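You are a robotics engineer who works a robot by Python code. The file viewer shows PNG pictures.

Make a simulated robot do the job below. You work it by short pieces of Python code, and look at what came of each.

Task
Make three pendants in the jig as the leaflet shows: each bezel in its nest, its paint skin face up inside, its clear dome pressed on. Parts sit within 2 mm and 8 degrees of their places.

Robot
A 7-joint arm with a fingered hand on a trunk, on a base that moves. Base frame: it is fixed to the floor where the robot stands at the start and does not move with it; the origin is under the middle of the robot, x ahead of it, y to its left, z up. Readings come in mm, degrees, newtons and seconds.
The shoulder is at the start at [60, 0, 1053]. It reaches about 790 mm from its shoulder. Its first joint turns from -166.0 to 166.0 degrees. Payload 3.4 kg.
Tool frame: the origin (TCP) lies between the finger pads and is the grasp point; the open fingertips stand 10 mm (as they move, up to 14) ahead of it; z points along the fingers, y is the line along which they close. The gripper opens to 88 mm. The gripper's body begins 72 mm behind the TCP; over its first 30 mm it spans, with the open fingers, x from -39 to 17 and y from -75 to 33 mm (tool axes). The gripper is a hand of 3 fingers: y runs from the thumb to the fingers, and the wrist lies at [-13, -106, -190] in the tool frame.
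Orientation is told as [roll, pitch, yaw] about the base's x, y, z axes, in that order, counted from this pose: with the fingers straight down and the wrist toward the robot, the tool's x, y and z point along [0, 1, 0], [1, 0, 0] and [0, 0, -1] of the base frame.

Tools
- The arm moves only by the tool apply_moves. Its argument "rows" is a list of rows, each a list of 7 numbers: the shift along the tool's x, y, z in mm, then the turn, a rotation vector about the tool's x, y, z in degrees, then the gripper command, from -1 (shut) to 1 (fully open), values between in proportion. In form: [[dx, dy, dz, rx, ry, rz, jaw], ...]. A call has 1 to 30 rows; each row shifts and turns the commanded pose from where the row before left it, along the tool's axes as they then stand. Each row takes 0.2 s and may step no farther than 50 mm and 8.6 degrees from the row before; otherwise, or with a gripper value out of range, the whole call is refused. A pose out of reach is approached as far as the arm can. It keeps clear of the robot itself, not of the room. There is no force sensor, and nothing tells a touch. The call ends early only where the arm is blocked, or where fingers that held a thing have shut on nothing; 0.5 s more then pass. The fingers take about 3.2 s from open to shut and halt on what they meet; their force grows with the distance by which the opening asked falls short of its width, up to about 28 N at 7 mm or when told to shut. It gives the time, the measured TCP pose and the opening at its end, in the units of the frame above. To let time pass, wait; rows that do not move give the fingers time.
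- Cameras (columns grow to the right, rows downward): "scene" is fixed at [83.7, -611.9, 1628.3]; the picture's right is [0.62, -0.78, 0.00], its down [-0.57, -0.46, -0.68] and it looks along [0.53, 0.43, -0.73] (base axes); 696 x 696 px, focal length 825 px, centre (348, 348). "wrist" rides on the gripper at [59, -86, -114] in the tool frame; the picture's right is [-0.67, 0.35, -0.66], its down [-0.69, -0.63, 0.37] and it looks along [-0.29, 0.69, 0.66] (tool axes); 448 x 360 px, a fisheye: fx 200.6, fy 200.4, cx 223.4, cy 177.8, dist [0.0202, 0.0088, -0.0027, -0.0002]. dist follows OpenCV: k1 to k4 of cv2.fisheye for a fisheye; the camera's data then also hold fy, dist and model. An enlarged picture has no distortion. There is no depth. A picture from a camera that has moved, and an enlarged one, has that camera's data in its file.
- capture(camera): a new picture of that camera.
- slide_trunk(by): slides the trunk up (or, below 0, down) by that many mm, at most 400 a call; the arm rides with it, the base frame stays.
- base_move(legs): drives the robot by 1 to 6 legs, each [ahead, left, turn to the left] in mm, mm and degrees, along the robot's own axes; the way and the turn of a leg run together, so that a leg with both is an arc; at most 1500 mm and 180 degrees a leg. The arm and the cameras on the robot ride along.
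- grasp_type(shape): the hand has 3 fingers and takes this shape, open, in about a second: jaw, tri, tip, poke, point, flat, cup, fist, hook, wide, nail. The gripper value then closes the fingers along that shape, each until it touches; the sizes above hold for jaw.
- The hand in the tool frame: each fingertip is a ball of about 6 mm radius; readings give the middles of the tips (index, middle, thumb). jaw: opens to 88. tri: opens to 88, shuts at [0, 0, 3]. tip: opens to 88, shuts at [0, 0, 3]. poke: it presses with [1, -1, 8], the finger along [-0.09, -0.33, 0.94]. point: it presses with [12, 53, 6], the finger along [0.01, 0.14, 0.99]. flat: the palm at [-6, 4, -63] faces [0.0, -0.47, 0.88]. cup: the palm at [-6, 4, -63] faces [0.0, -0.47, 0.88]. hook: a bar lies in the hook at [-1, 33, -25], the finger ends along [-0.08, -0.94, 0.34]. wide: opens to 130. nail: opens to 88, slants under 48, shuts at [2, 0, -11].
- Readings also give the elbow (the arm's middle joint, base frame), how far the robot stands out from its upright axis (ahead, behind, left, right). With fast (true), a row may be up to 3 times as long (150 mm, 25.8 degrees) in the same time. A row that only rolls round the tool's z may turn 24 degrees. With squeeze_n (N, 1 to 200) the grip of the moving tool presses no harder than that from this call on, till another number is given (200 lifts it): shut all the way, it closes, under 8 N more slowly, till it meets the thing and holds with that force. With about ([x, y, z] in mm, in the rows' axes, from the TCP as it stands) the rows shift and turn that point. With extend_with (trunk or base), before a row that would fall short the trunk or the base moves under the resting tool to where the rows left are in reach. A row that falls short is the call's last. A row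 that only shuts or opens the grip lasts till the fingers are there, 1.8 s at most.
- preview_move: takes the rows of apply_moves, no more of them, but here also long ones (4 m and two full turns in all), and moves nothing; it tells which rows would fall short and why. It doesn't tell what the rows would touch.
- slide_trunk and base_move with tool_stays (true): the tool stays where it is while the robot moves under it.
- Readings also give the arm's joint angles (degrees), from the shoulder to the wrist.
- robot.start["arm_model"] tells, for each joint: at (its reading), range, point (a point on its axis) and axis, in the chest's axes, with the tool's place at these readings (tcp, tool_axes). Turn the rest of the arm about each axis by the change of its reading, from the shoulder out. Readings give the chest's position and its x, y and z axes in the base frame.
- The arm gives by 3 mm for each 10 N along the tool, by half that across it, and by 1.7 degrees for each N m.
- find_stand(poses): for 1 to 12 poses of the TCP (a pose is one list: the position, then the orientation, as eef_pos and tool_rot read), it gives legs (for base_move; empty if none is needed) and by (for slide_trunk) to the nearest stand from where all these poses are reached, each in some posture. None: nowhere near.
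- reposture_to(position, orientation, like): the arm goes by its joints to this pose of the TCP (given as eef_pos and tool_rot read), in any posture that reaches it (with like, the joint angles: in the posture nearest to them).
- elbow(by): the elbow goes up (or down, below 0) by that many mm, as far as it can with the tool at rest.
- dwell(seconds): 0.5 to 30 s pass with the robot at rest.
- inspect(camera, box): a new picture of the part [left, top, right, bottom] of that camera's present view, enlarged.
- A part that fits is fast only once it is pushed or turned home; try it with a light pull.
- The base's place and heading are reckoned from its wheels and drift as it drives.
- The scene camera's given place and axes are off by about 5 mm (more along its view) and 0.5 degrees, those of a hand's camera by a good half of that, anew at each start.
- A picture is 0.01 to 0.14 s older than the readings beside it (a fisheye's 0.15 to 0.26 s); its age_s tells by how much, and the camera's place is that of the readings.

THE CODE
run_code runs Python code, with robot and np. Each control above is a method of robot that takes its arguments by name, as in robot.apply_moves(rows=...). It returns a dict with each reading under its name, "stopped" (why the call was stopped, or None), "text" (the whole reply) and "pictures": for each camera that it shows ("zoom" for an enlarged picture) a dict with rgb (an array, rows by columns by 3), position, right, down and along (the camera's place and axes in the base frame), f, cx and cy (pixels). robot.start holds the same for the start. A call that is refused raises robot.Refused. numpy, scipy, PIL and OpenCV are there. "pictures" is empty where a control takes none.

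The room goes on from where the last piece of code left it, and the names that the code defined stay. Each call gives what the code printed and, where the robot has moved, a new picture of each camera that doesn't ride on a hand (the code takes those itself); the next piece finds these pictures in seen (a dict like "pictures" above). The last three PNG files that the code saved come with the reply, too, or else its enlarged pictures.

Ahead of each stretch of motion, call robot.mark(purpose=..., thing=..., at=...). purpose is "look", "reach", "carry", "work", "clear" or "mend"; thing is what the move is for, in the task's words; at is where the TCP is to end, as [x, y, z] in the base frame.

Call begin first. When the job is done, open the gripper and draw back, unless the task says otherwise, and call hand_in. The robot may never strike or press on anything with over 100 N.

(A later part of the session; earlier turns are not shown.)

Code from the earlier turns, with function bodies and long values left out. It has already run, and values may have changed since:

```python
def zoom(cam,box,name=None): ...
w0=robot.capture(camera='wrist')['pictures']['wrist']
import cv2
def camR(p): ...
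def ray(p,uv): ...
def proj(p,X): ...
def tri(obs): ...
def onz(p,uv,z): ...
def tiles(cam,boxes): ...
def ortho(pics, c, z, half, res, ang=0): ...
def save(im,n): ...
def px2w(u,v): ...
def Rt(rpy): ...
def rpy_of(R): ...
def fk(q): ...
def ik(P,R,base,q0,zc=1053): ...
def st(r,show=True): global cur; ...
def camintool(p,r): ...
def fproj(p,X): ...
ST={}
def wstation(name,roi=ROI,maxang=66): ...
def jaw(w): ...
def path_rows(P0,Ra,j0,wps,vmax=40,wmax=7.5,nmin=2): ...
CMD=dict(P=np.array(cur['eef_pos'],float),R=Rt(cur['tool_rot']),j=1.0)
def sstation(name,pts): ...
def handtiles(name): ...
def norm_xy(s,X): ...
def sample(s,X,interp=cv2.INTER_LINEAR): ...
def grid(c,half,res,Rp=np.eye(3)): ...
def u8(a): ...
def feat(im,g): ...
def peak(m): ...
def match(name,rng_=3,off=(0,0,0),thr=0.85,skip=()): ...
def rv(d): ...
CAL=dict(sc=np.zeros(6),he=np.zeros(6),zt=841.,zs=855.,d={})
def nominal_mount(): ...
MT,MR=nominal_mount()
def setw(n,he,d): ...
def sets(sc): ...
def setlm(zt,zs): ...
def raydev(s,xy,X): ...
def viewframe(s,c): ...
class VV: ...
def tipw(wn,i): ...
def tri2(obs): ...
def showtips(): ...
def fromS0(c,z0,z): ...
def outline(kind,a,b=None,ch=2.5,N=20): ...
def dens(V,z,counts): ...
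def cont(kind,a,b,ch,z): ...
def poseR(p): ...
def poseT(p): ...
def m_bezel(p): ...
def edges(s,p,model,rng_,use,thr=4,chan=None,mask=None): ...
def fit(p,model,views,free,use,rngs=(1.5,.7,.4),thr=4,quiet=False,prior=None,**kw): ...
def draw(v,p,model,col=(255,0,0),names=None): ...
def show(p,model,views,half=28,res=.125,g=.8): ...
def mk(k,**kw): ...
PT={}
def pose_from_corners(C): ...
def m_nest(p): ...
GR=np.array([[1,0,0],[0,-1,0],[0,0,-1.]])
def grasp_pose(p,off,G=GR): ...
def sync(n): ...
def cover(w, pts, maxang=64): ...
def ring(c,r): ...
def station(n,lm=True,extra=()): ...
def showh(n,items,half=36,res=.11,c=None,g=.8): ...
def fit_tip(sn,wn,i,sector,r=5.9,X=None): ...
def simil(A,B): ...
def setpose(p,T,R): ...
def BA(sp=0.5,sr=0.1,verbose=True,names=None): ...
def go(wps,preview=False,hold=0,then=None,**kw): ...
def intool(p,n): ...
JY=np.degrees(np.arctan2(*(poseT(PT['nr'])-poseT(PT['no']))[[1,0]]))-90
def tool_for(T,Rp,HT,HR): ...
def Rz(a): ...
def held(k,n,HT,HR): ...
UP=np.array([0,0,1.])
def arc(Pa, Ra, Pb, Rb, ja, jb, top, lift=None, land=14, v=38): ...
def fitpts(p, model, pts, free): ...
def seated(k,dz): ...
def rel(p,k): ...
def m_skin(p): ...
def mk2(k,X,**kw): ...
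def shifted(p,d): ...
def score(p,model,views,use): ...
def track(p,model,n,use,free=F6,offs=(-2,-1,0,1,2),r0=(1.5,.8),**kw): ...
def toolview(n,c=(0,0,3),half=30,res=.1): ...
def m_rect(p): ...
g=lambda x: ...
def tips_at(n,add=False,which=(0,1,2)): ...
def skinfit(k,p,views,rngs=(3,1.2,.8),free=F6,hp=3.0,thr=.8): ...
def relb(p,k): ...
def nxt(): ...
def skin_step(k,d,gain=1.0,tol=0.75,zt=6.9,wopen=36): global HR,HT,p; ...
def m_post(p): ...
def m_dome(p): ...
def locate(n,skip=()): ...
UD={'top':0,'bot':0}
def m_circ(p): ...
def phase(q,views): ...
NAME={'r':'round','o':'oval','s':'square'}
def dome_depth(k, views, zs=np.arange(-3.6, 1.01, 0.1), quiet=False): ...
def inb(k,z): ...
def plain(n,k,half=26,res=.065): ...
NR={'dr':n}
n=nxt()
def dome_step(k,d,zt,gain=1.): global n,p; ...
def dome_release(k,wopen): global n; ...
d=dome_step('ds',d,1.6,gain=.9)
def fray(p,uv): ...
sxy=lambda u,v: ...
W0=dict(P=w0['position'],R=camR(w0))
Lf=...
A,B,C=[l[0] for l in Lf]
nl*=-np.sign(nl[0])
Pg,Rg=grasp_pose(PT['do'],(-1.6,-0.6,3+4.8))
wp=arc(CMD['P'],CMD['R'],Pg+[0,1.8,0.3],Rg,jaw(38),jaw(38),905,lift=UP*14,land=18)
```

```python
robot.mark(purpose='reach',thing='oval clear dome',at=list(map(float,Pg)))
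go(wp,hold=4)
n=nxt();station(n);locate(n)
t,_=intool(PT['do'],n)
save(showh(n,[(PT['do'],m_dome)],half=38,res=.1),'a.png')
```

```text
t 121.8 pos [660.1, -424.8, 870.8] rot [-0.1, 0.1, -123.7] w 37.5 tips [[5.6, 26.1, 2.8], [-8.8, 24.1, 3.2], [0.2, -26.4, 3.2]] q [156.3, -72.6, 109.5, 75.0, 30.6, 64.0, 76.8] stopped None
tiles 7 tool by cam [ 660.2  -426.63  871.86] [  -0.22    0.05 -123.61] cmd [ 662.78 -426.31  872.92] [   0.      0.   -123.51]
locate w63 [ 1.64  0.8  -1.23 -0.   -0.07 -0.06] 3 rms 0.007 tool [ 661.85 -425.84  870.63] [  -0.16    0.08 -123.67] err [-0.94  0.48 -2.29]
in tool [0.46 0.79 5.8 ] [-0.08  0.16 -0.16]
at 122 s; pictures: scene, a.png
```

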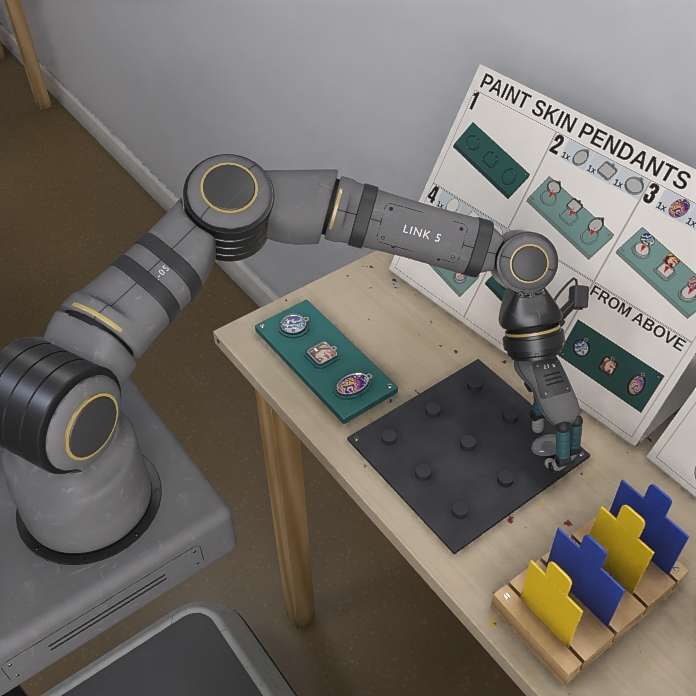

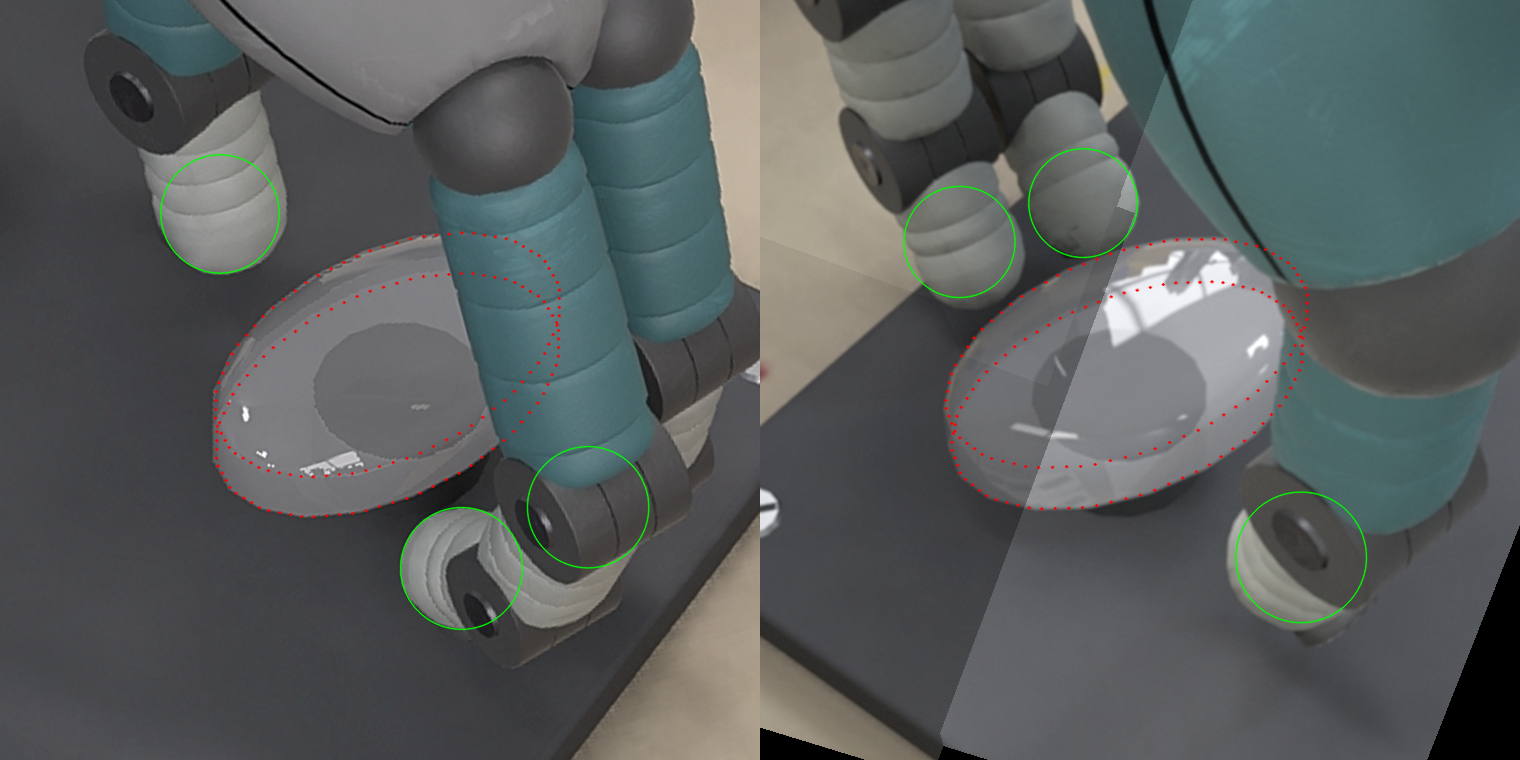

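```python
go([(CMD['P']+CMD['R']@[1.5,1.0,-1.0],CMD['R'],CMD['j'])],then=jaw(16.5),hold=4,nmin=2,squeeze_n=2)
n=nxt();station(n);locate(n)
p=track(PT['do'],m_dome,n,{'top':-1,'bot':-1},offs=(-1,0,1),thr=3);HT,HR=intool(p,n)
print([poseR(p).T@(tipw('w'+n,i)-poseT(p)) for i in range(3)])
save(showh(n,[(p,m_dome)],half=32,res=.085),'a.png')
```

```text
t 124.5 pos [663.1, -427.6, 873.7] rot [-0.1, 0.1, -123.7] w 21.7 tips [[4.5, 16.1, 3.0], [-9.4, 16.3, 2.9], [0.4, -17.2, 2.8]] q [156.9, -72.6, 109.4, 74.1, 30.5, 64.4, 76.7] stopped None
tiles 7 tool by cam [ 662.54 -428.98  873.96] [  -0.24    0.06 -123.68] cmd [ 663.48 -427.97  873.92] [   0.      0.   -123.51]
locate w64 [ 0.87  1.   -0.93  0.01 -0.08  0.02] 3 rms 0.006 tool [ 663.41 -427.98  873.03] [  -0.17    0.11 -123.66] err [-0.07 -0.   -0.89]
[707, 715, 533]
{'x': 661.77, 'y': -426.26, 'z': 865.25, 'rx': -1.5, 'ry': -0.12, 'yaw': -35.07} [41, 37] med 0.054
in tool [-2.29 -0.51  7.78] [-1.61  0.28  1.41]
[array([  7.22, -16.56,   4.28]), array([ -6.67, -17.11,   4.44]), array([ 2.31, 16.61,  5.44])]
at 125 s; pictures: scene, a.png
```

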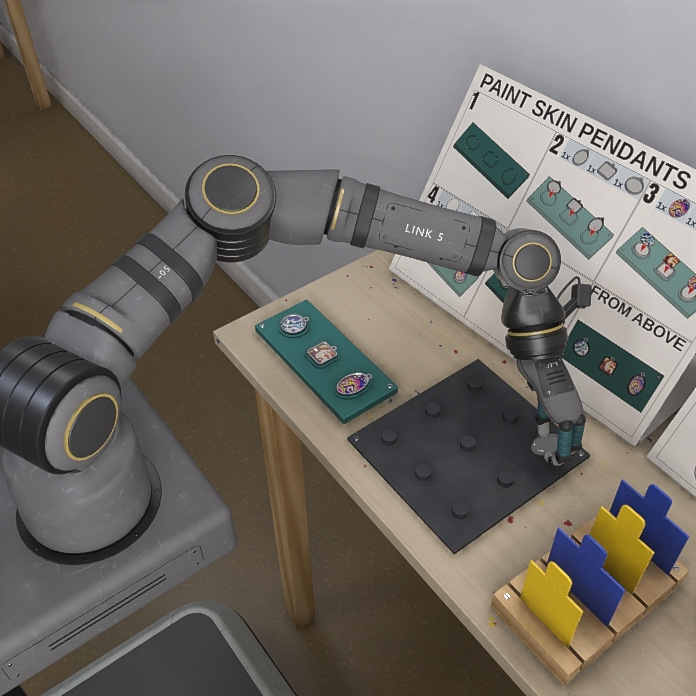

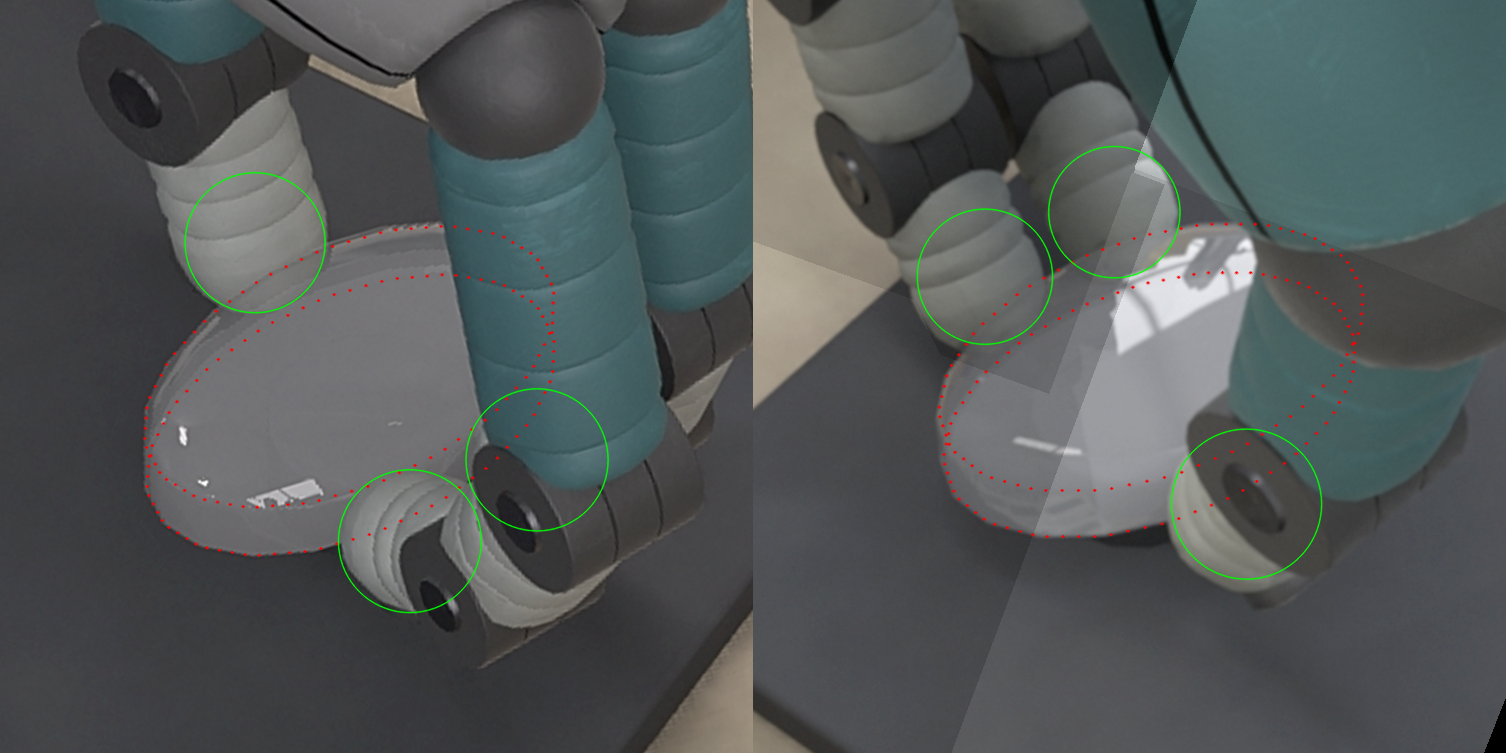

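```python
sync('w'+n)
Pn,Rn=tool_for(poseT(PT['bo'])+UP*6,Rz(PT['bo']['yaw']),HT,HR)
robot.mark(purpose='carry',thing='oval clear dome',at=list(map(float,Pn-UP*5)))
go(arc(CMD['P'],CMD['R'],Pn+[0.5,-1.5,0],Rn,CMD['j'],CMD['j'],905,lift=UP*14,land=10,v=32),hold=4)
n=nxt();station(n,extra=[poseT(PT['bo'])]);locate(n)
p0=held('do',n,HT,HR);d=relb(p0,'do')
p=track(p0,m_dome,n,UD,free=['x','y','z'],offs=(0,),r0=None,thr=3);intool(p,n);relb(p,'do')
save(showh(n,[(p0,m_dome),(PT['bo'],m_bezel,(255,255,0),['rim','loop'])],half=34,res=.09),'a.png')
```

```text
t 127.8 pos [595.2, -194.7, 881.1] rot [-0.2, 1.4, -103.5] w 21.7 tips [[4.5, 16.1, 3.0], [-9.4, 16.3, 2.9], [0.4, -17.2, 2.8]] q [98.3, -56.7, 99.7, 123.6, 26.6, 50.6, 77.1] stopped None
tiles 12 tool by cam [ 595.21 -193.28  880.97] [  -0.32    1.54 -103.52] cmd [ 596.76 -194.39  881.19] [  -0.26    1.61 -103.63]
locate w65 [-0.    0.07 -0.19 -0.01  0.03  0.06] 9 rms 0.031 tool [ 595.21 -193.21  880.78] [  -0.35    1.53 -103.46] err [-1.55  1.18 -0.41]
rel bezel (world) [-1.06 -0.33  5.59] rx,ry,dyaw -0.09 0.09 0.17
[607]
{'x': 592.91, 'y': -192.22, 'z': 872.51} [48, 39] med 0.082
in tool [-2.42 -0.21  8.29] [-1.61  0.28  1.41]
rel bezel (world) [-1.26 -0.57  5.08] rx,ry,dyaw -0.09 0.09 0.17
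at 128 s; pictures: scene, a.png
```

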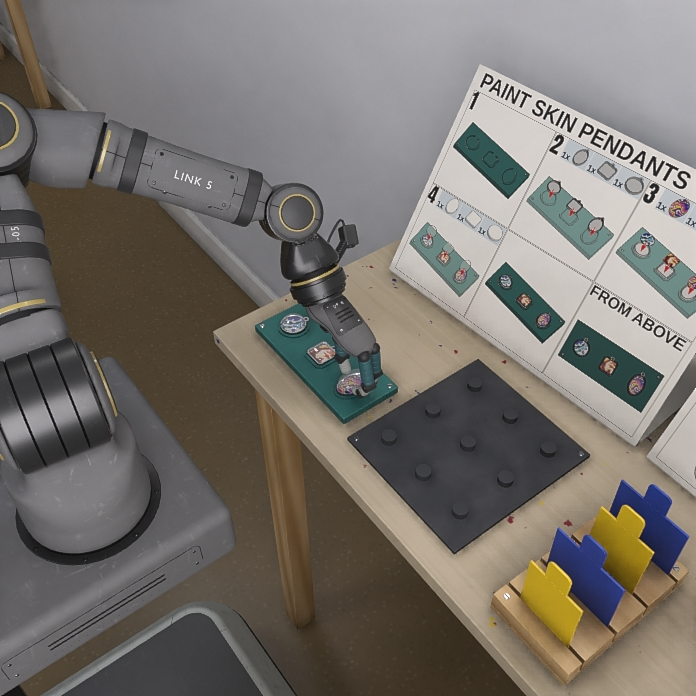

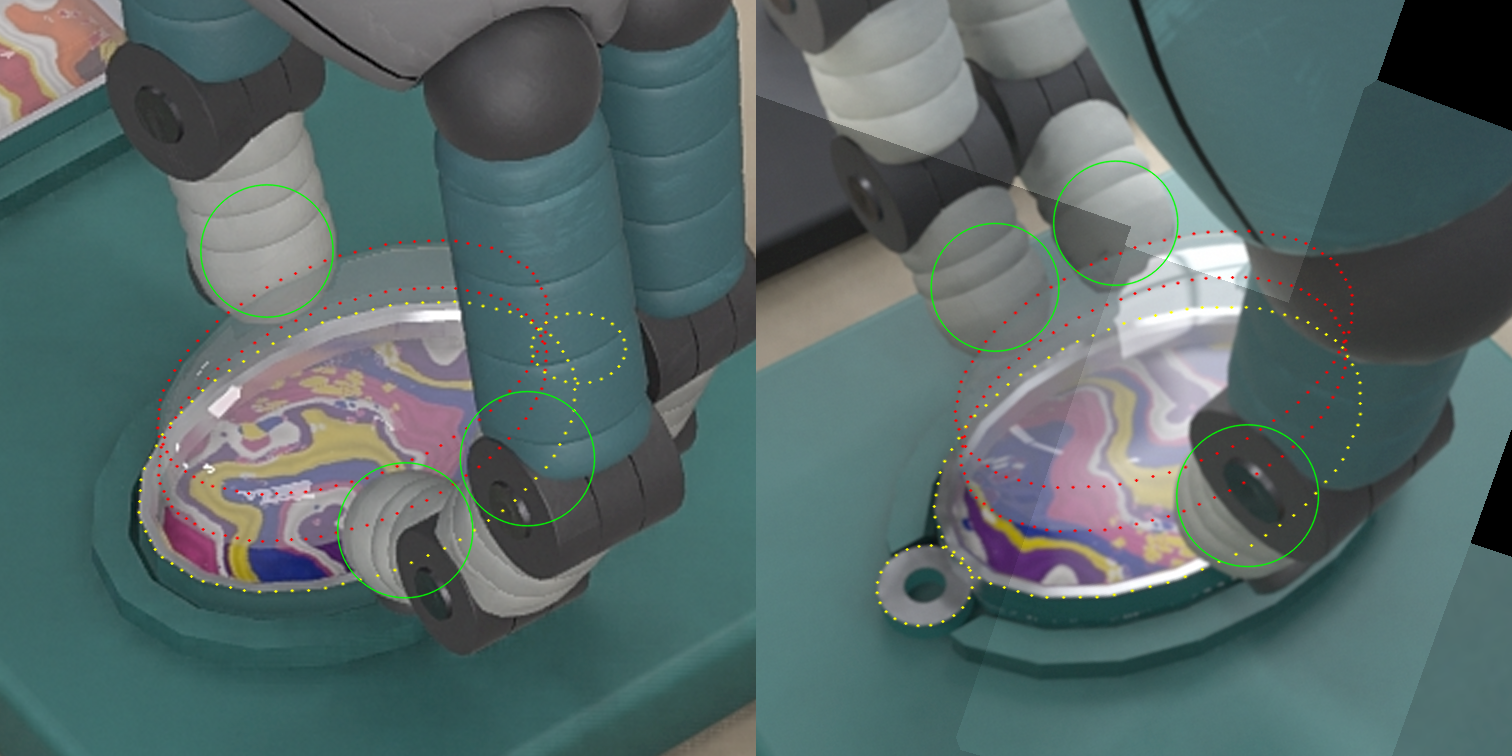

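```python
HT=np.array([-2.38,-0.3,8.15]);d=relb(held('do',n,HT,HR),'do')
d=dome_step('do',d*[.8,.8,1],0.9)
if np.hypot(*d[:2])<0.7: dome_release('do',38)
```

```text
rel bezel (world) [-1.2  -0.5   5.22] rx,ry,dyaw -0.09 0.09 0.17
t 128.9 pos [596.3, -194.1, 877.2] rot [-0.2, 1.4, -103.5] w 21.7 tips [[4.5, 16.1, 3.0], [-9.4, 16.3, 2.9], [0.4, -17.2, 2.8]] q [99.1, -57.0, 100.6, 123.3, 27.0, 50.2, 77.2] stopped None
tiles 12 tool by cam [ 596.59 -195.03  877.18] [  -0.38    1.51 -103.51] cmd [ 597.72 -193.99  876.87] [  -0.26    1.61 -103.63]
locate w66 [ 0.04  0.78 -0.72  0.03 -0.03  0.05] 9 rms 0.033 tool [ 596.63 -194.25  876.47] [  -0.36    1.54 -103.47] err [-1.09 -0.26 -0.4 ]
{'x': 594.11, 'y': -191.63, 'yaw': -14.95} [47, 50] med 0.054
rel bezel (world) [ 0.27 -1.55  0.91] rx,ry,dyaw -0.08 0.1 0.08
[579]
{'x': 594.35, 'y': -192.78, 'z': 868.75} [47, 39] med 0.081
rel bezel (world) [ 0.23 -1.15  1.31] rx,ry,dyaw -0.08 0.1 0.08
at 129 s; pictures: scene, a.png
```

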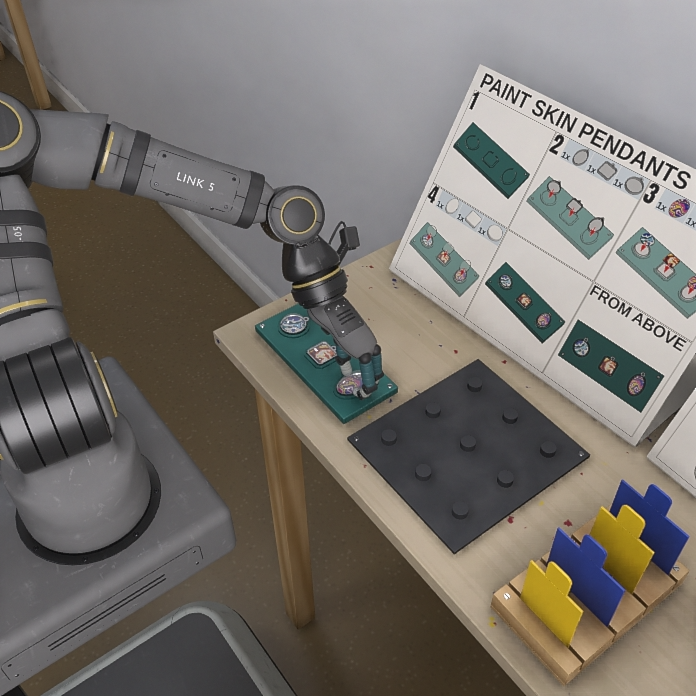

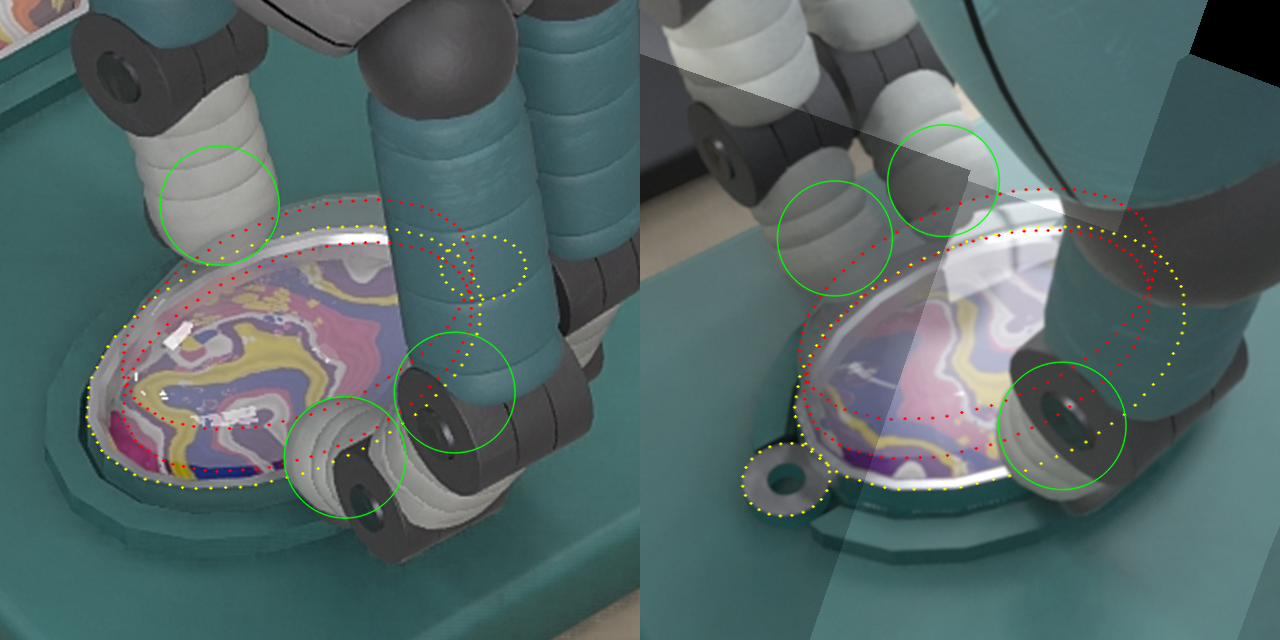

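```python
HT=np.array([-2.35,-0.5,7.85]);d=relb(held('do',n,HT,HR),'do')
d=dome_step('do',d,1.2,gain=.8)
if np.hypot(*d[:2])<0.7: dome_release('do',38)
```

```text
rel bezel (world) [ 0.35 -1.37  1.21] rx,ry,dyaw -0.08 0.1 0.08
t 130.0 pos [597.2, -193.6, 877.7] rot [-0.2, 1.4, -103.5] w 21.7 tips [[4.5, 16.1, 3.0], [-9.4, 16.3, 2.9], [0.4, -17.2, 2.8]] q [98.9, -57.0, 100.5, 123.2, 27.0, 50.4, 77.3] stopped None
tiles 12 tool by cam [ 597.42 -194.    877.48] [  -0.31    1.53 -103.52] cmd [ 597.44 -192.9   876.86] [  -0.26    1.61 -103.63]
locate w67 [-1.14  0.94 -0.09  0.02  0.03  0.06] 9 rms 0.035 tool [ 596.27 -193.06  877.39] [  -0.35    1.54 -103.46] err [-1.16 -0.17  0.53]
{'x': 594.13, 'y': -191.67, 'yaw': -15.01} [50, 39] med 0.049
rel bezel (world) [-0.02 -0.14  2.13] rx,ry,dyaw -0.07 0.09 0.15
[589]
{'x': 594.4, 'y': -191.95, 'z': 869.55} [45, 38] med 0.114
rel bezel (world) [ 0.27 -0.28  2.12] rx,ry,dyaw -0.07 0.09 0.15
t 132.0 pos [597.2, -193.6, 877.7] rot [-0.2, 1.4, -103.5] w 35.7 tips [[5.1, 24.6, 3.3], [-9.2, 25.2, 2.6], [0.7, -25.1, 2.7]] q [98.9, -57.0, 100.5, 123.2, 27.0, 50.4, 77.3] stopped None
tiles 12 tool by cam [ 597.44 -194.04  877.49] [  -0.31    1.52 -103.51] cmd [ 597.44 -192.9   876.86] [  -0.26    1.61 -103.63]
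locate w68 [-0.54  0.91 -0.49  0.03  0.03  0.04] 9 rms 0.041 tool [ 596.9  -193.13  877.  ] [  -0.35    1.54 -103.47] err [-0.54 -0.23  0.14]
s68 [(-2.9, 2.3), (-1.9, 4.3), (-1.2, 9.1)]
w68 [(-3.1, 8.4), (-2.9, 7.9), (-1.6, 7.7)]
at 132 s; pictures: scene, a.png, b.png
```

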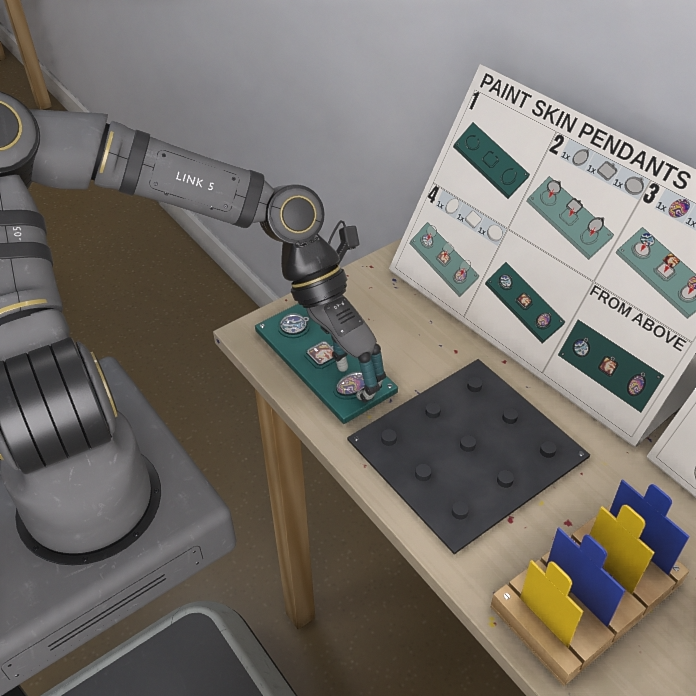

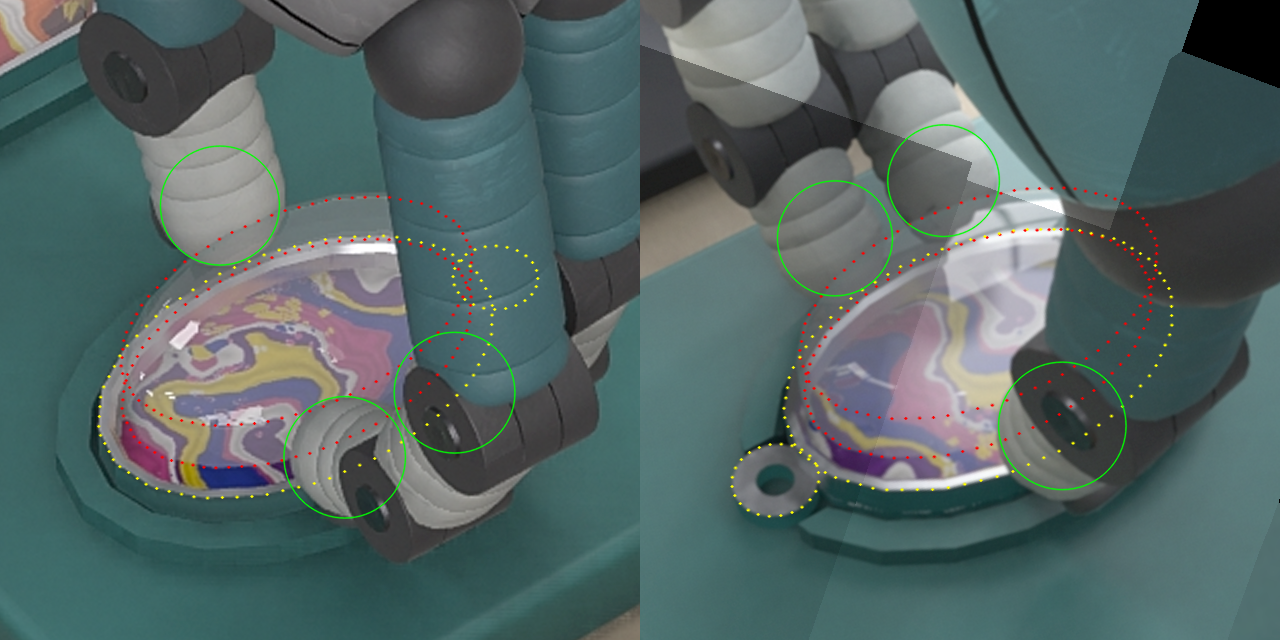

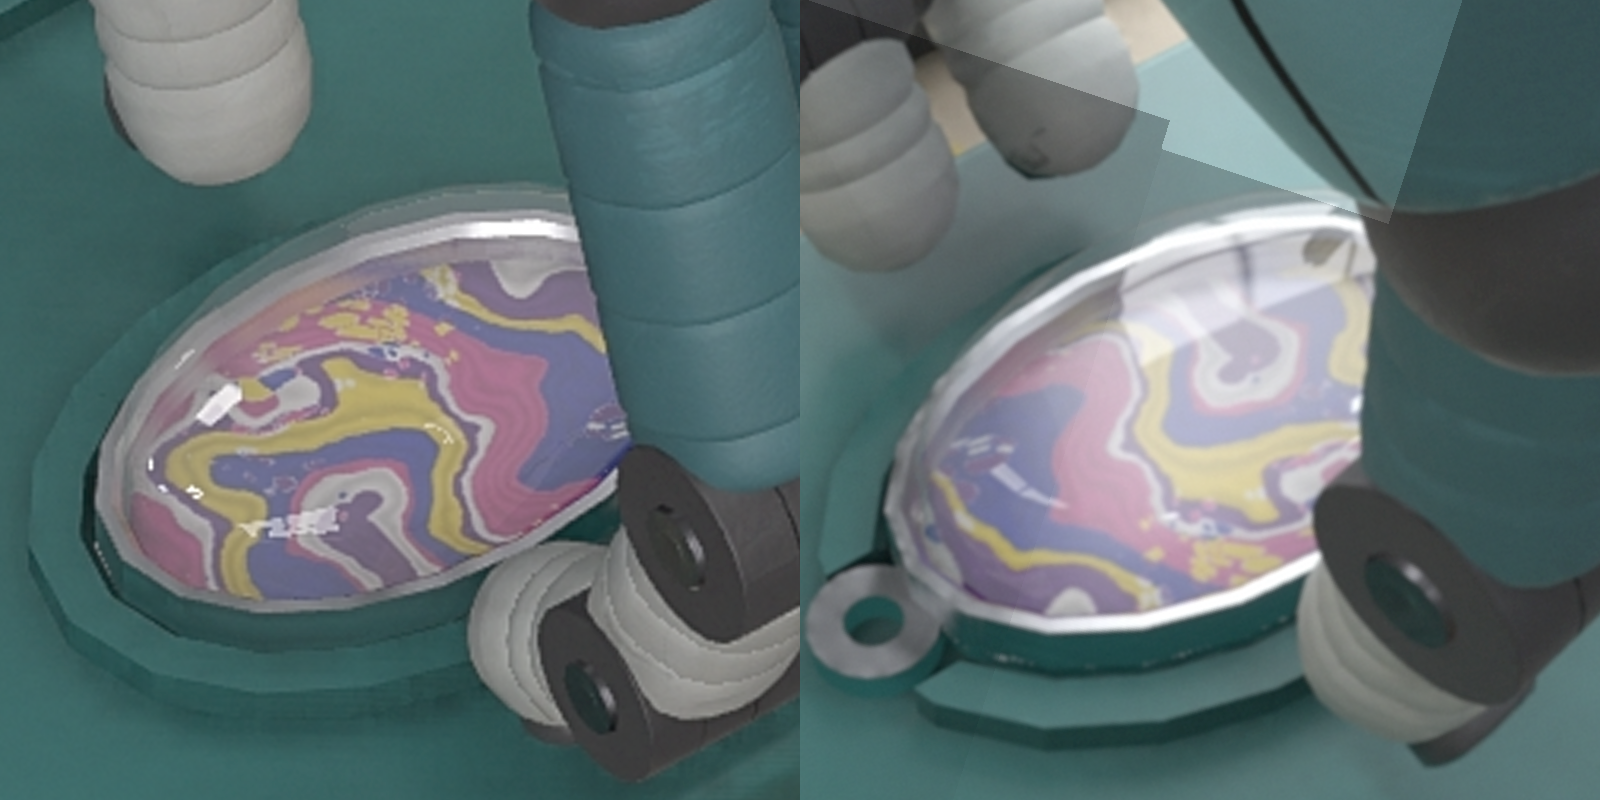

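```python
sync('w'+n)
Rp=Rz(JY)@GR
def press_pose(k,z): b=PT['b'+k];P=poseT(b)-Rp@np.array([-1.2,0,0]);P[2]=z;return P
robot.mark(purpose='work',thing='oval clear dome',at=list(map(float,press_pose('o',880))))
go([(CMD['P']+UP*10,Rp,jaw(36),9),(press_pose('o',889.5),Rp,jaw(26),6)],then=-1,hold=2,squeeze_n=10)
n=nxt();station(n,extra=[poseT(PT['bo'])]);locate(n)
save(showh(n,[(inb('do',-1.4),m_dome,(255,0,0),['top'])],half=32,res=.09,c=poseT(PT['bo'])+UP*10),'a.png')
```

```text
t 135.2 pos [594.6, -192.4, 889.2] rot [0.3, -0.3, -103.9] w 0.0 tips [[5.1, 0.4, 3.5], [-8.9, 1.3, 2.7], [-0.9, -6.8, 3.2]] q [96.4, -57.8, 98.1, 123.5, 25.6, 52.1, 78.6] stopped None
tiles 12 tool by cam [ 594.62 -193.54  889.98] [   0.13   -0.28 -104.03] cmd [ 595.29 -191.96  889.5 ] [   0.      0.   -104.05]
locate w69 [-0.47  1.16 -0.87  0.   -0.02  0.09] 9 rms 0.031 tool [ 594.15 -192.38  889.12] [   0.15   -0.27 -103.94] err [-1.15 -0.42 -0.38]
at 135 s; pictures: scene, a.png
```

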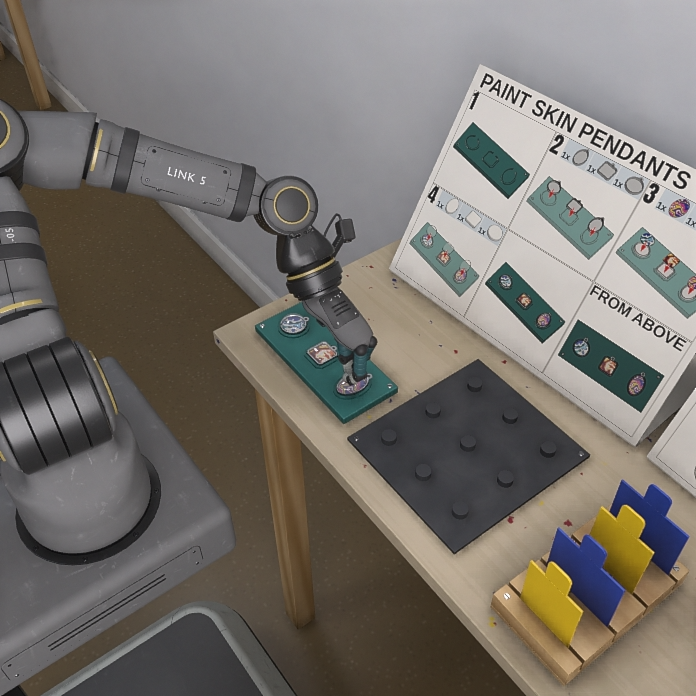

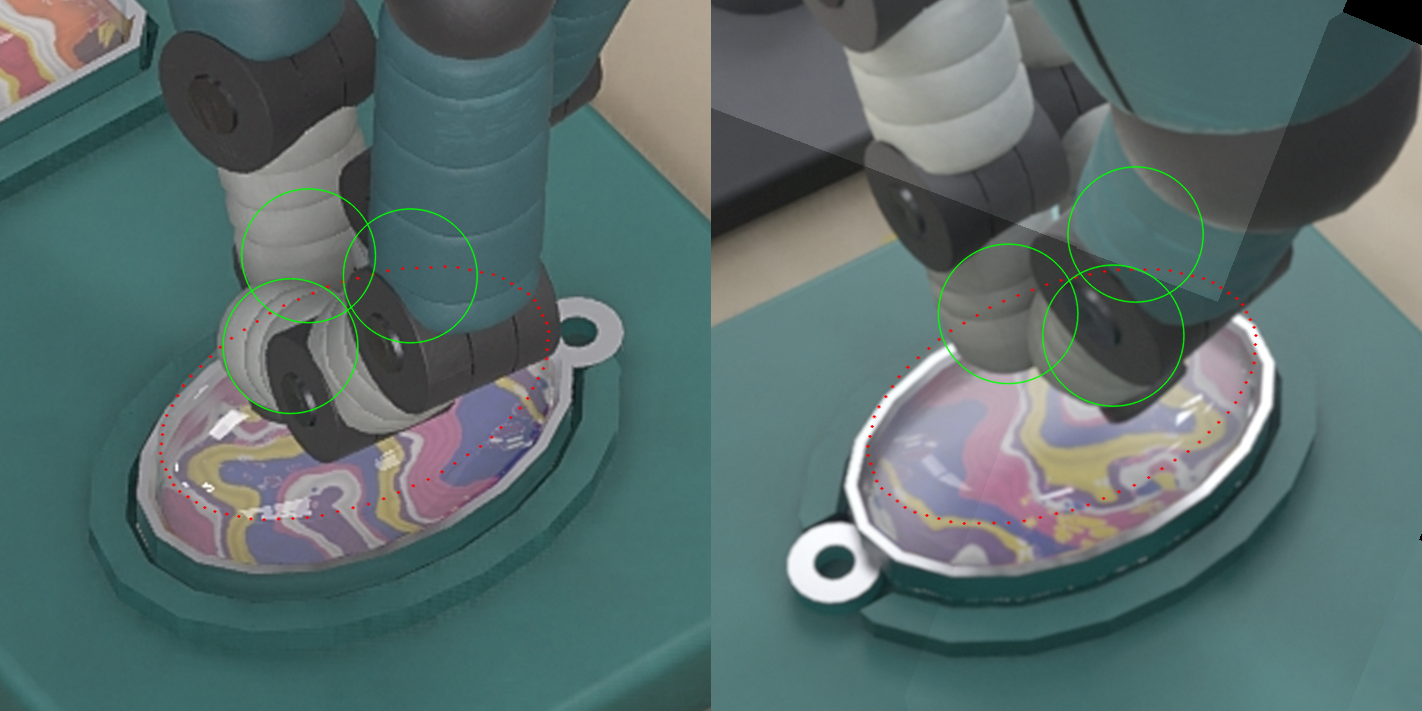

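```python
sync('w'+n)
def press_pose(k,z): b=PT['b'+k];P=poseT(b)-Rp@np.array([-1.5,-3,0]);P[2]=z;return P
go([(press_pose('o',886.5),Rp,-1,4),(press_pose('o',877),Rp,-1,2.2)],hold=3)
n=nxt();station(n,extra=[poseT(PT['bo'])]);locate(n)
dome_depth('do',['s'+n,'w'+n])
save(plain(n,'do'),'a.png')
```

```text
t 137.2 pos [596.8, -193.1, 882.5] rot [0.1, 0.2, -103.8] w 0.0 tips [[5.5, -1.3, 2.0], [-8.9, -0.3, 1.5], [-0.9, -6.5, 2.1]] q [98.1, -57.9, 99.5, 122.9, 26.3, 51.3, 78.2] stopped None
tiles 12 tool by cam [ 596.41 -194.99  884.78] [   0.06    0.24 -103.97] cmd [ 594.86 -194.94  877.  ] [   0.      0.   -104.05]
locate w70 [ 0.04  0.96 -1.68 -0.06  0.05  0.09] 9 rms 0.031 tool [ 596.45 -194.03  883.09] [   0.03    0.17 -103.88] err [1.59 0.91 6.09]
s70 [(-2.9, 2.8), (-1.5, 1.8)]
w70 [(-0.1, 3.4), (0.5, 2.6), (0.7, 2.8)]
at 137 s; pictures: scene, a.png
```

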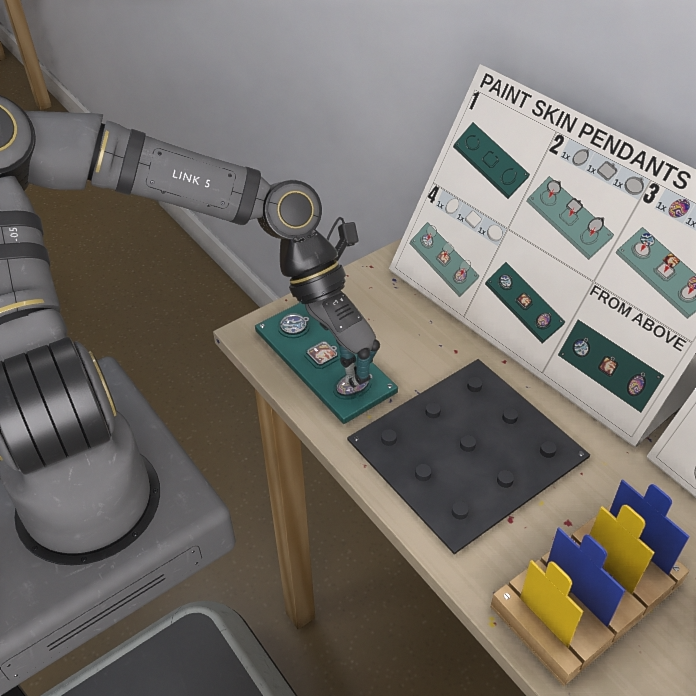

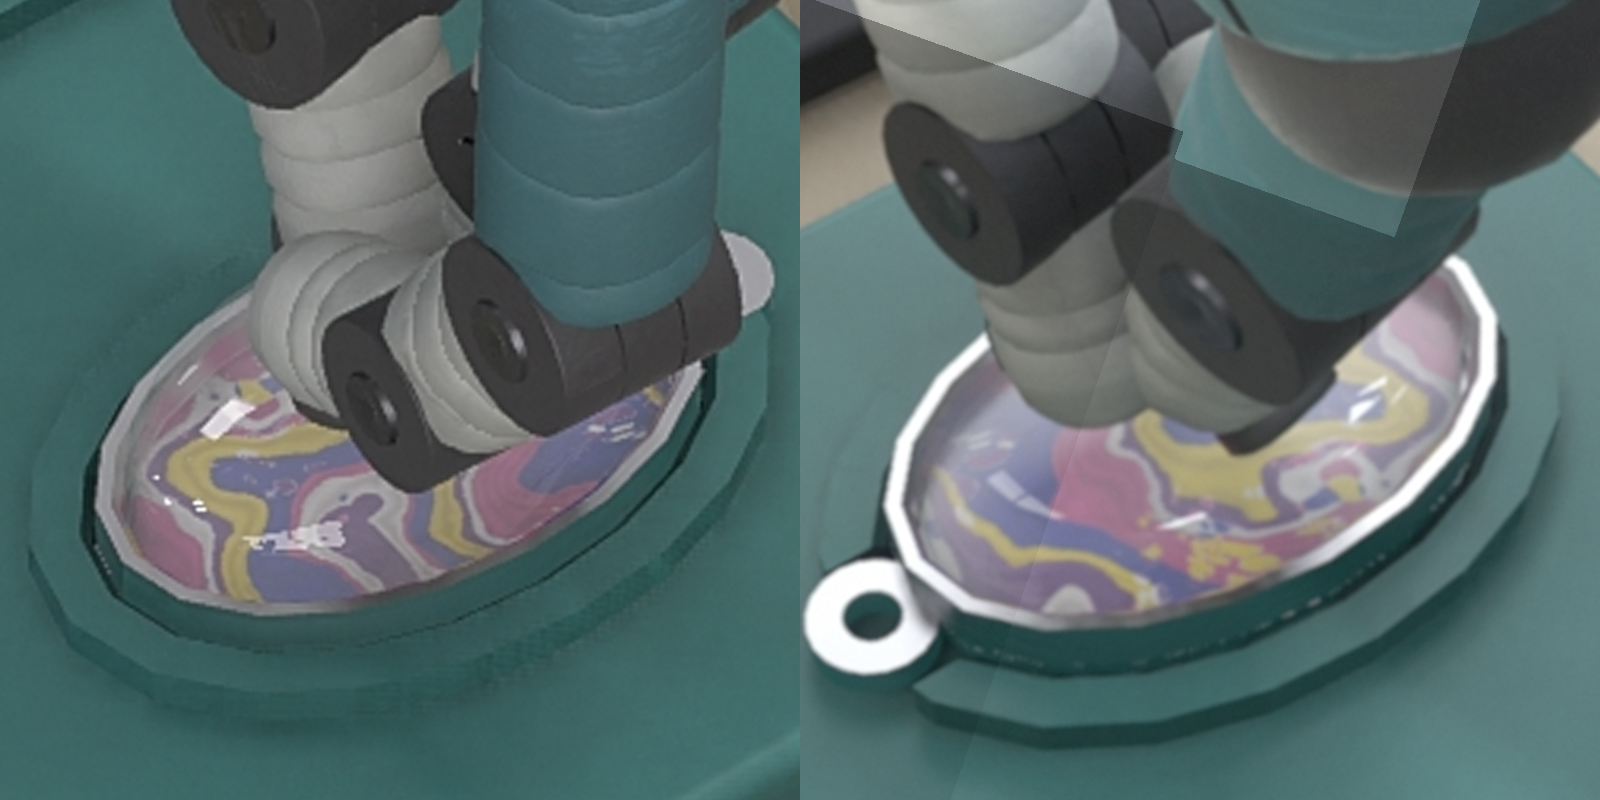

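```python
def press(k):
    global n
    robot.mark(purpose='work',thing=NAME[k]+' clear dome',at=list(map(float,press_pose(k,883))))
    A=CMD['P'].copy();A[2]=890;B=press_pose(k,890)
    go([(A,Rp,-1,9),(A+(B-A)*.15+UP*5,Rp,-1,16),(A+(B-A)*.5+UP*7,Rp,-1,26),(A+(B-A)*.88+UP*5,Rp,-1,22),(B,Rp,-1,9),(press_pose(k,886.5),Rp,-1,3),(press_pose(k,877),Rp,-1,2.2)],hold=3)
    n=nxt();station(n,extra=[poseT(PT['b'+k])]);locate(n)
    sstation('a'+n,[poseT(PT['b'+j]) for j in'rso']);sets(CAL['sc'])
    for j in'rso':
        if j!=k: print(j,end=' ');dome_depth('d'+j,['a'+n])
    save(np.vstack([plain(NR['d'+k],'d'+k,res=.08),plain(n,'d'+k,res=.08)]),'a.png')
press('s')
save(VV(ST['a'+n],poseT(PT['bo'])+UP,28,.07).gain(.8).im,'b.png')
```

```text
t 140.8 pos [611.8, -130.5, 884.1] rot [0.0, 0.2, -103.8] w 0.0 tips [[5.5, -0.4, 2.6], [-9.9, -0.1, 2.0], [-1.9, -4.2, 1.6]] q [91.4, -60.7, 100.4, 117.4, 27.4, 60.0, 85.9] stopped None
tiles 10 tool by cam [ 612.39 -131.03  884.62] [  -0.1     0.19 -103.87] cmd [ 610.73 -131.85  877.  ] [   0.      0.   -104.05]
locate w71 [-0.62  0.66 -1.21  0.   -0.09  0.01] 10 rms 0.041 tool [ 611.76 -130.37  883.4 ] [  -0.01    0.22 -103.86] err [1.04 1.48 6.4 ]
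r a71 [(-3.4, 2.2), (-1.6, 12.0)]
o a71 [(-3.4, 9.6), (-2.7, 10.5), (-1.0, 1.8)]
at 141 s; pictures: scene, a.png, b.png
```

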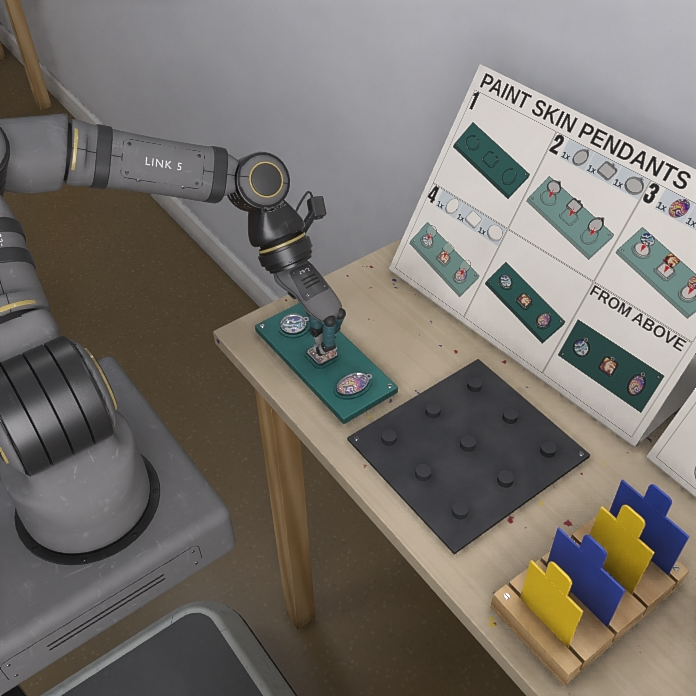

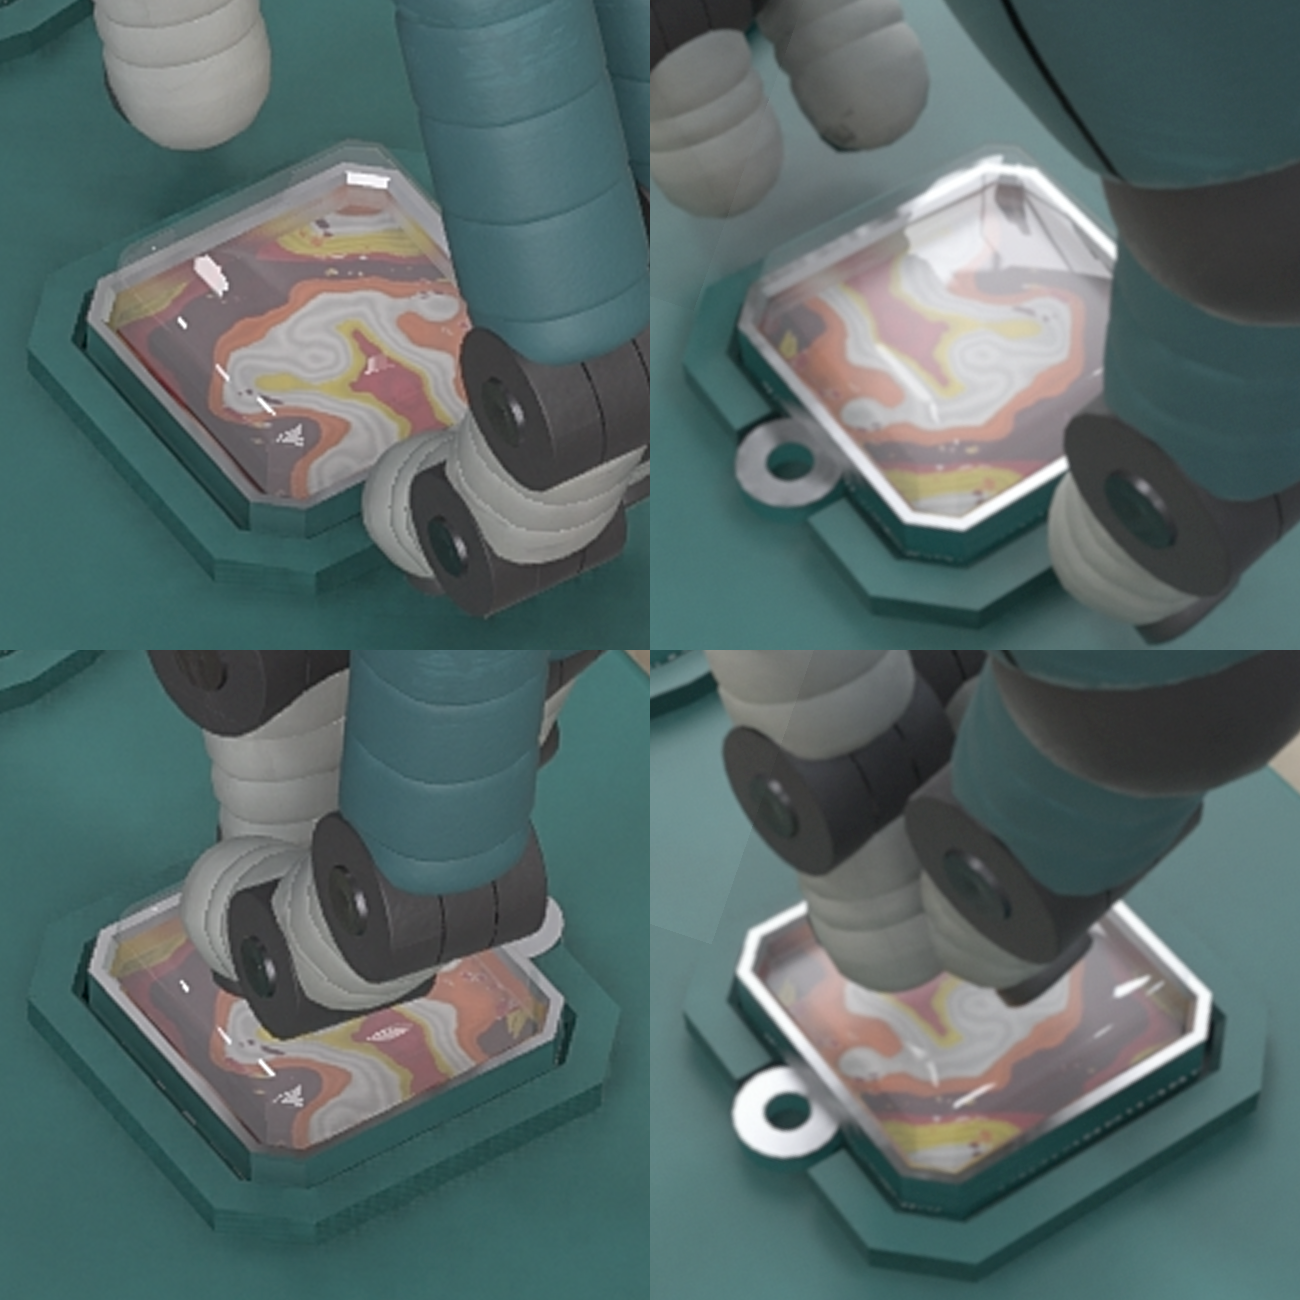

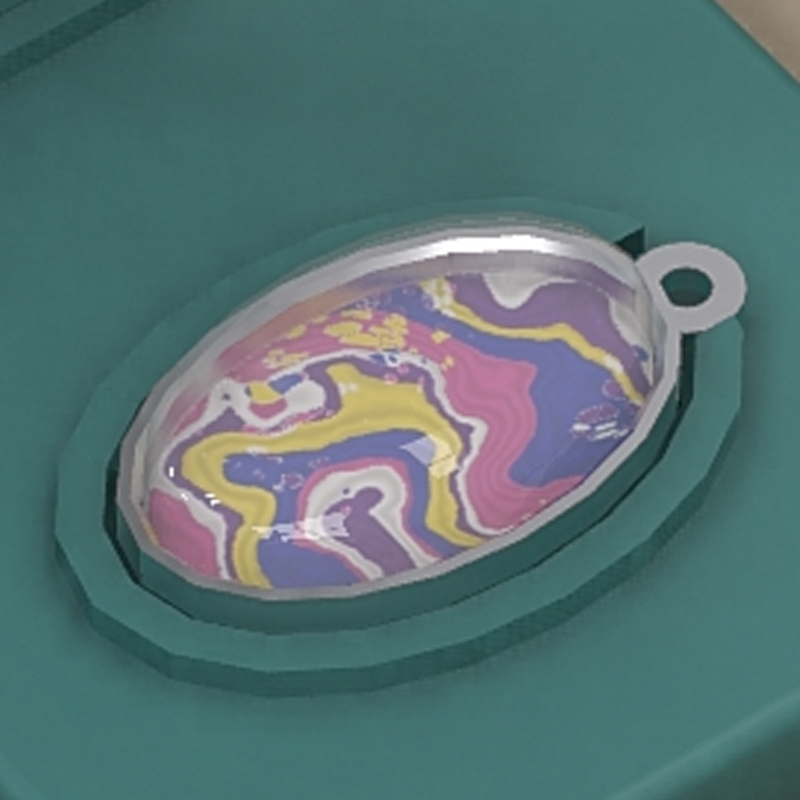

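```python
press('r')
save(VV(ST['a'+n],poseT(PT['bs'])+UP,28,.07).gain(.8).im,'b.png')
```

```text
t 144.0 pos [628.9, -67.0, 884.2] rot [0.0, 0.2, -103.9] w 0.0 tips [[4.2, -0.9, 1.7], [-9.0, 0.0, 2.5], [-3.6, -5.5, 2.1]] q [88.2, -63.7, 102.3, 108.6, 28.6, 69.0, 93.4] stopped None
tiles 11 tool by cam [628.64 -67.2  884.43] [   0.05    0.21 -103.99] cmd [626.89 -67.83 877.  ] [   0.      0.   -104.05]
locate w72 [-0.28  0.97 -1.   -0.04  0.11  0.1 ] 13 rms 0.076 tool [628.36 -66.24 883.43] [  -0.04    0.15 -103.89] err [1.47 1.59 6.43]
s a72 [(-3.3, 8.0), (-2.5, 11.6), (-0.5, 2.8)]
o a72 [(-3.4, 9.4), (-2.8, 8.6), (-0.9, 1.1)]
at 144 s; pictures: scene, a.png, b.png
```

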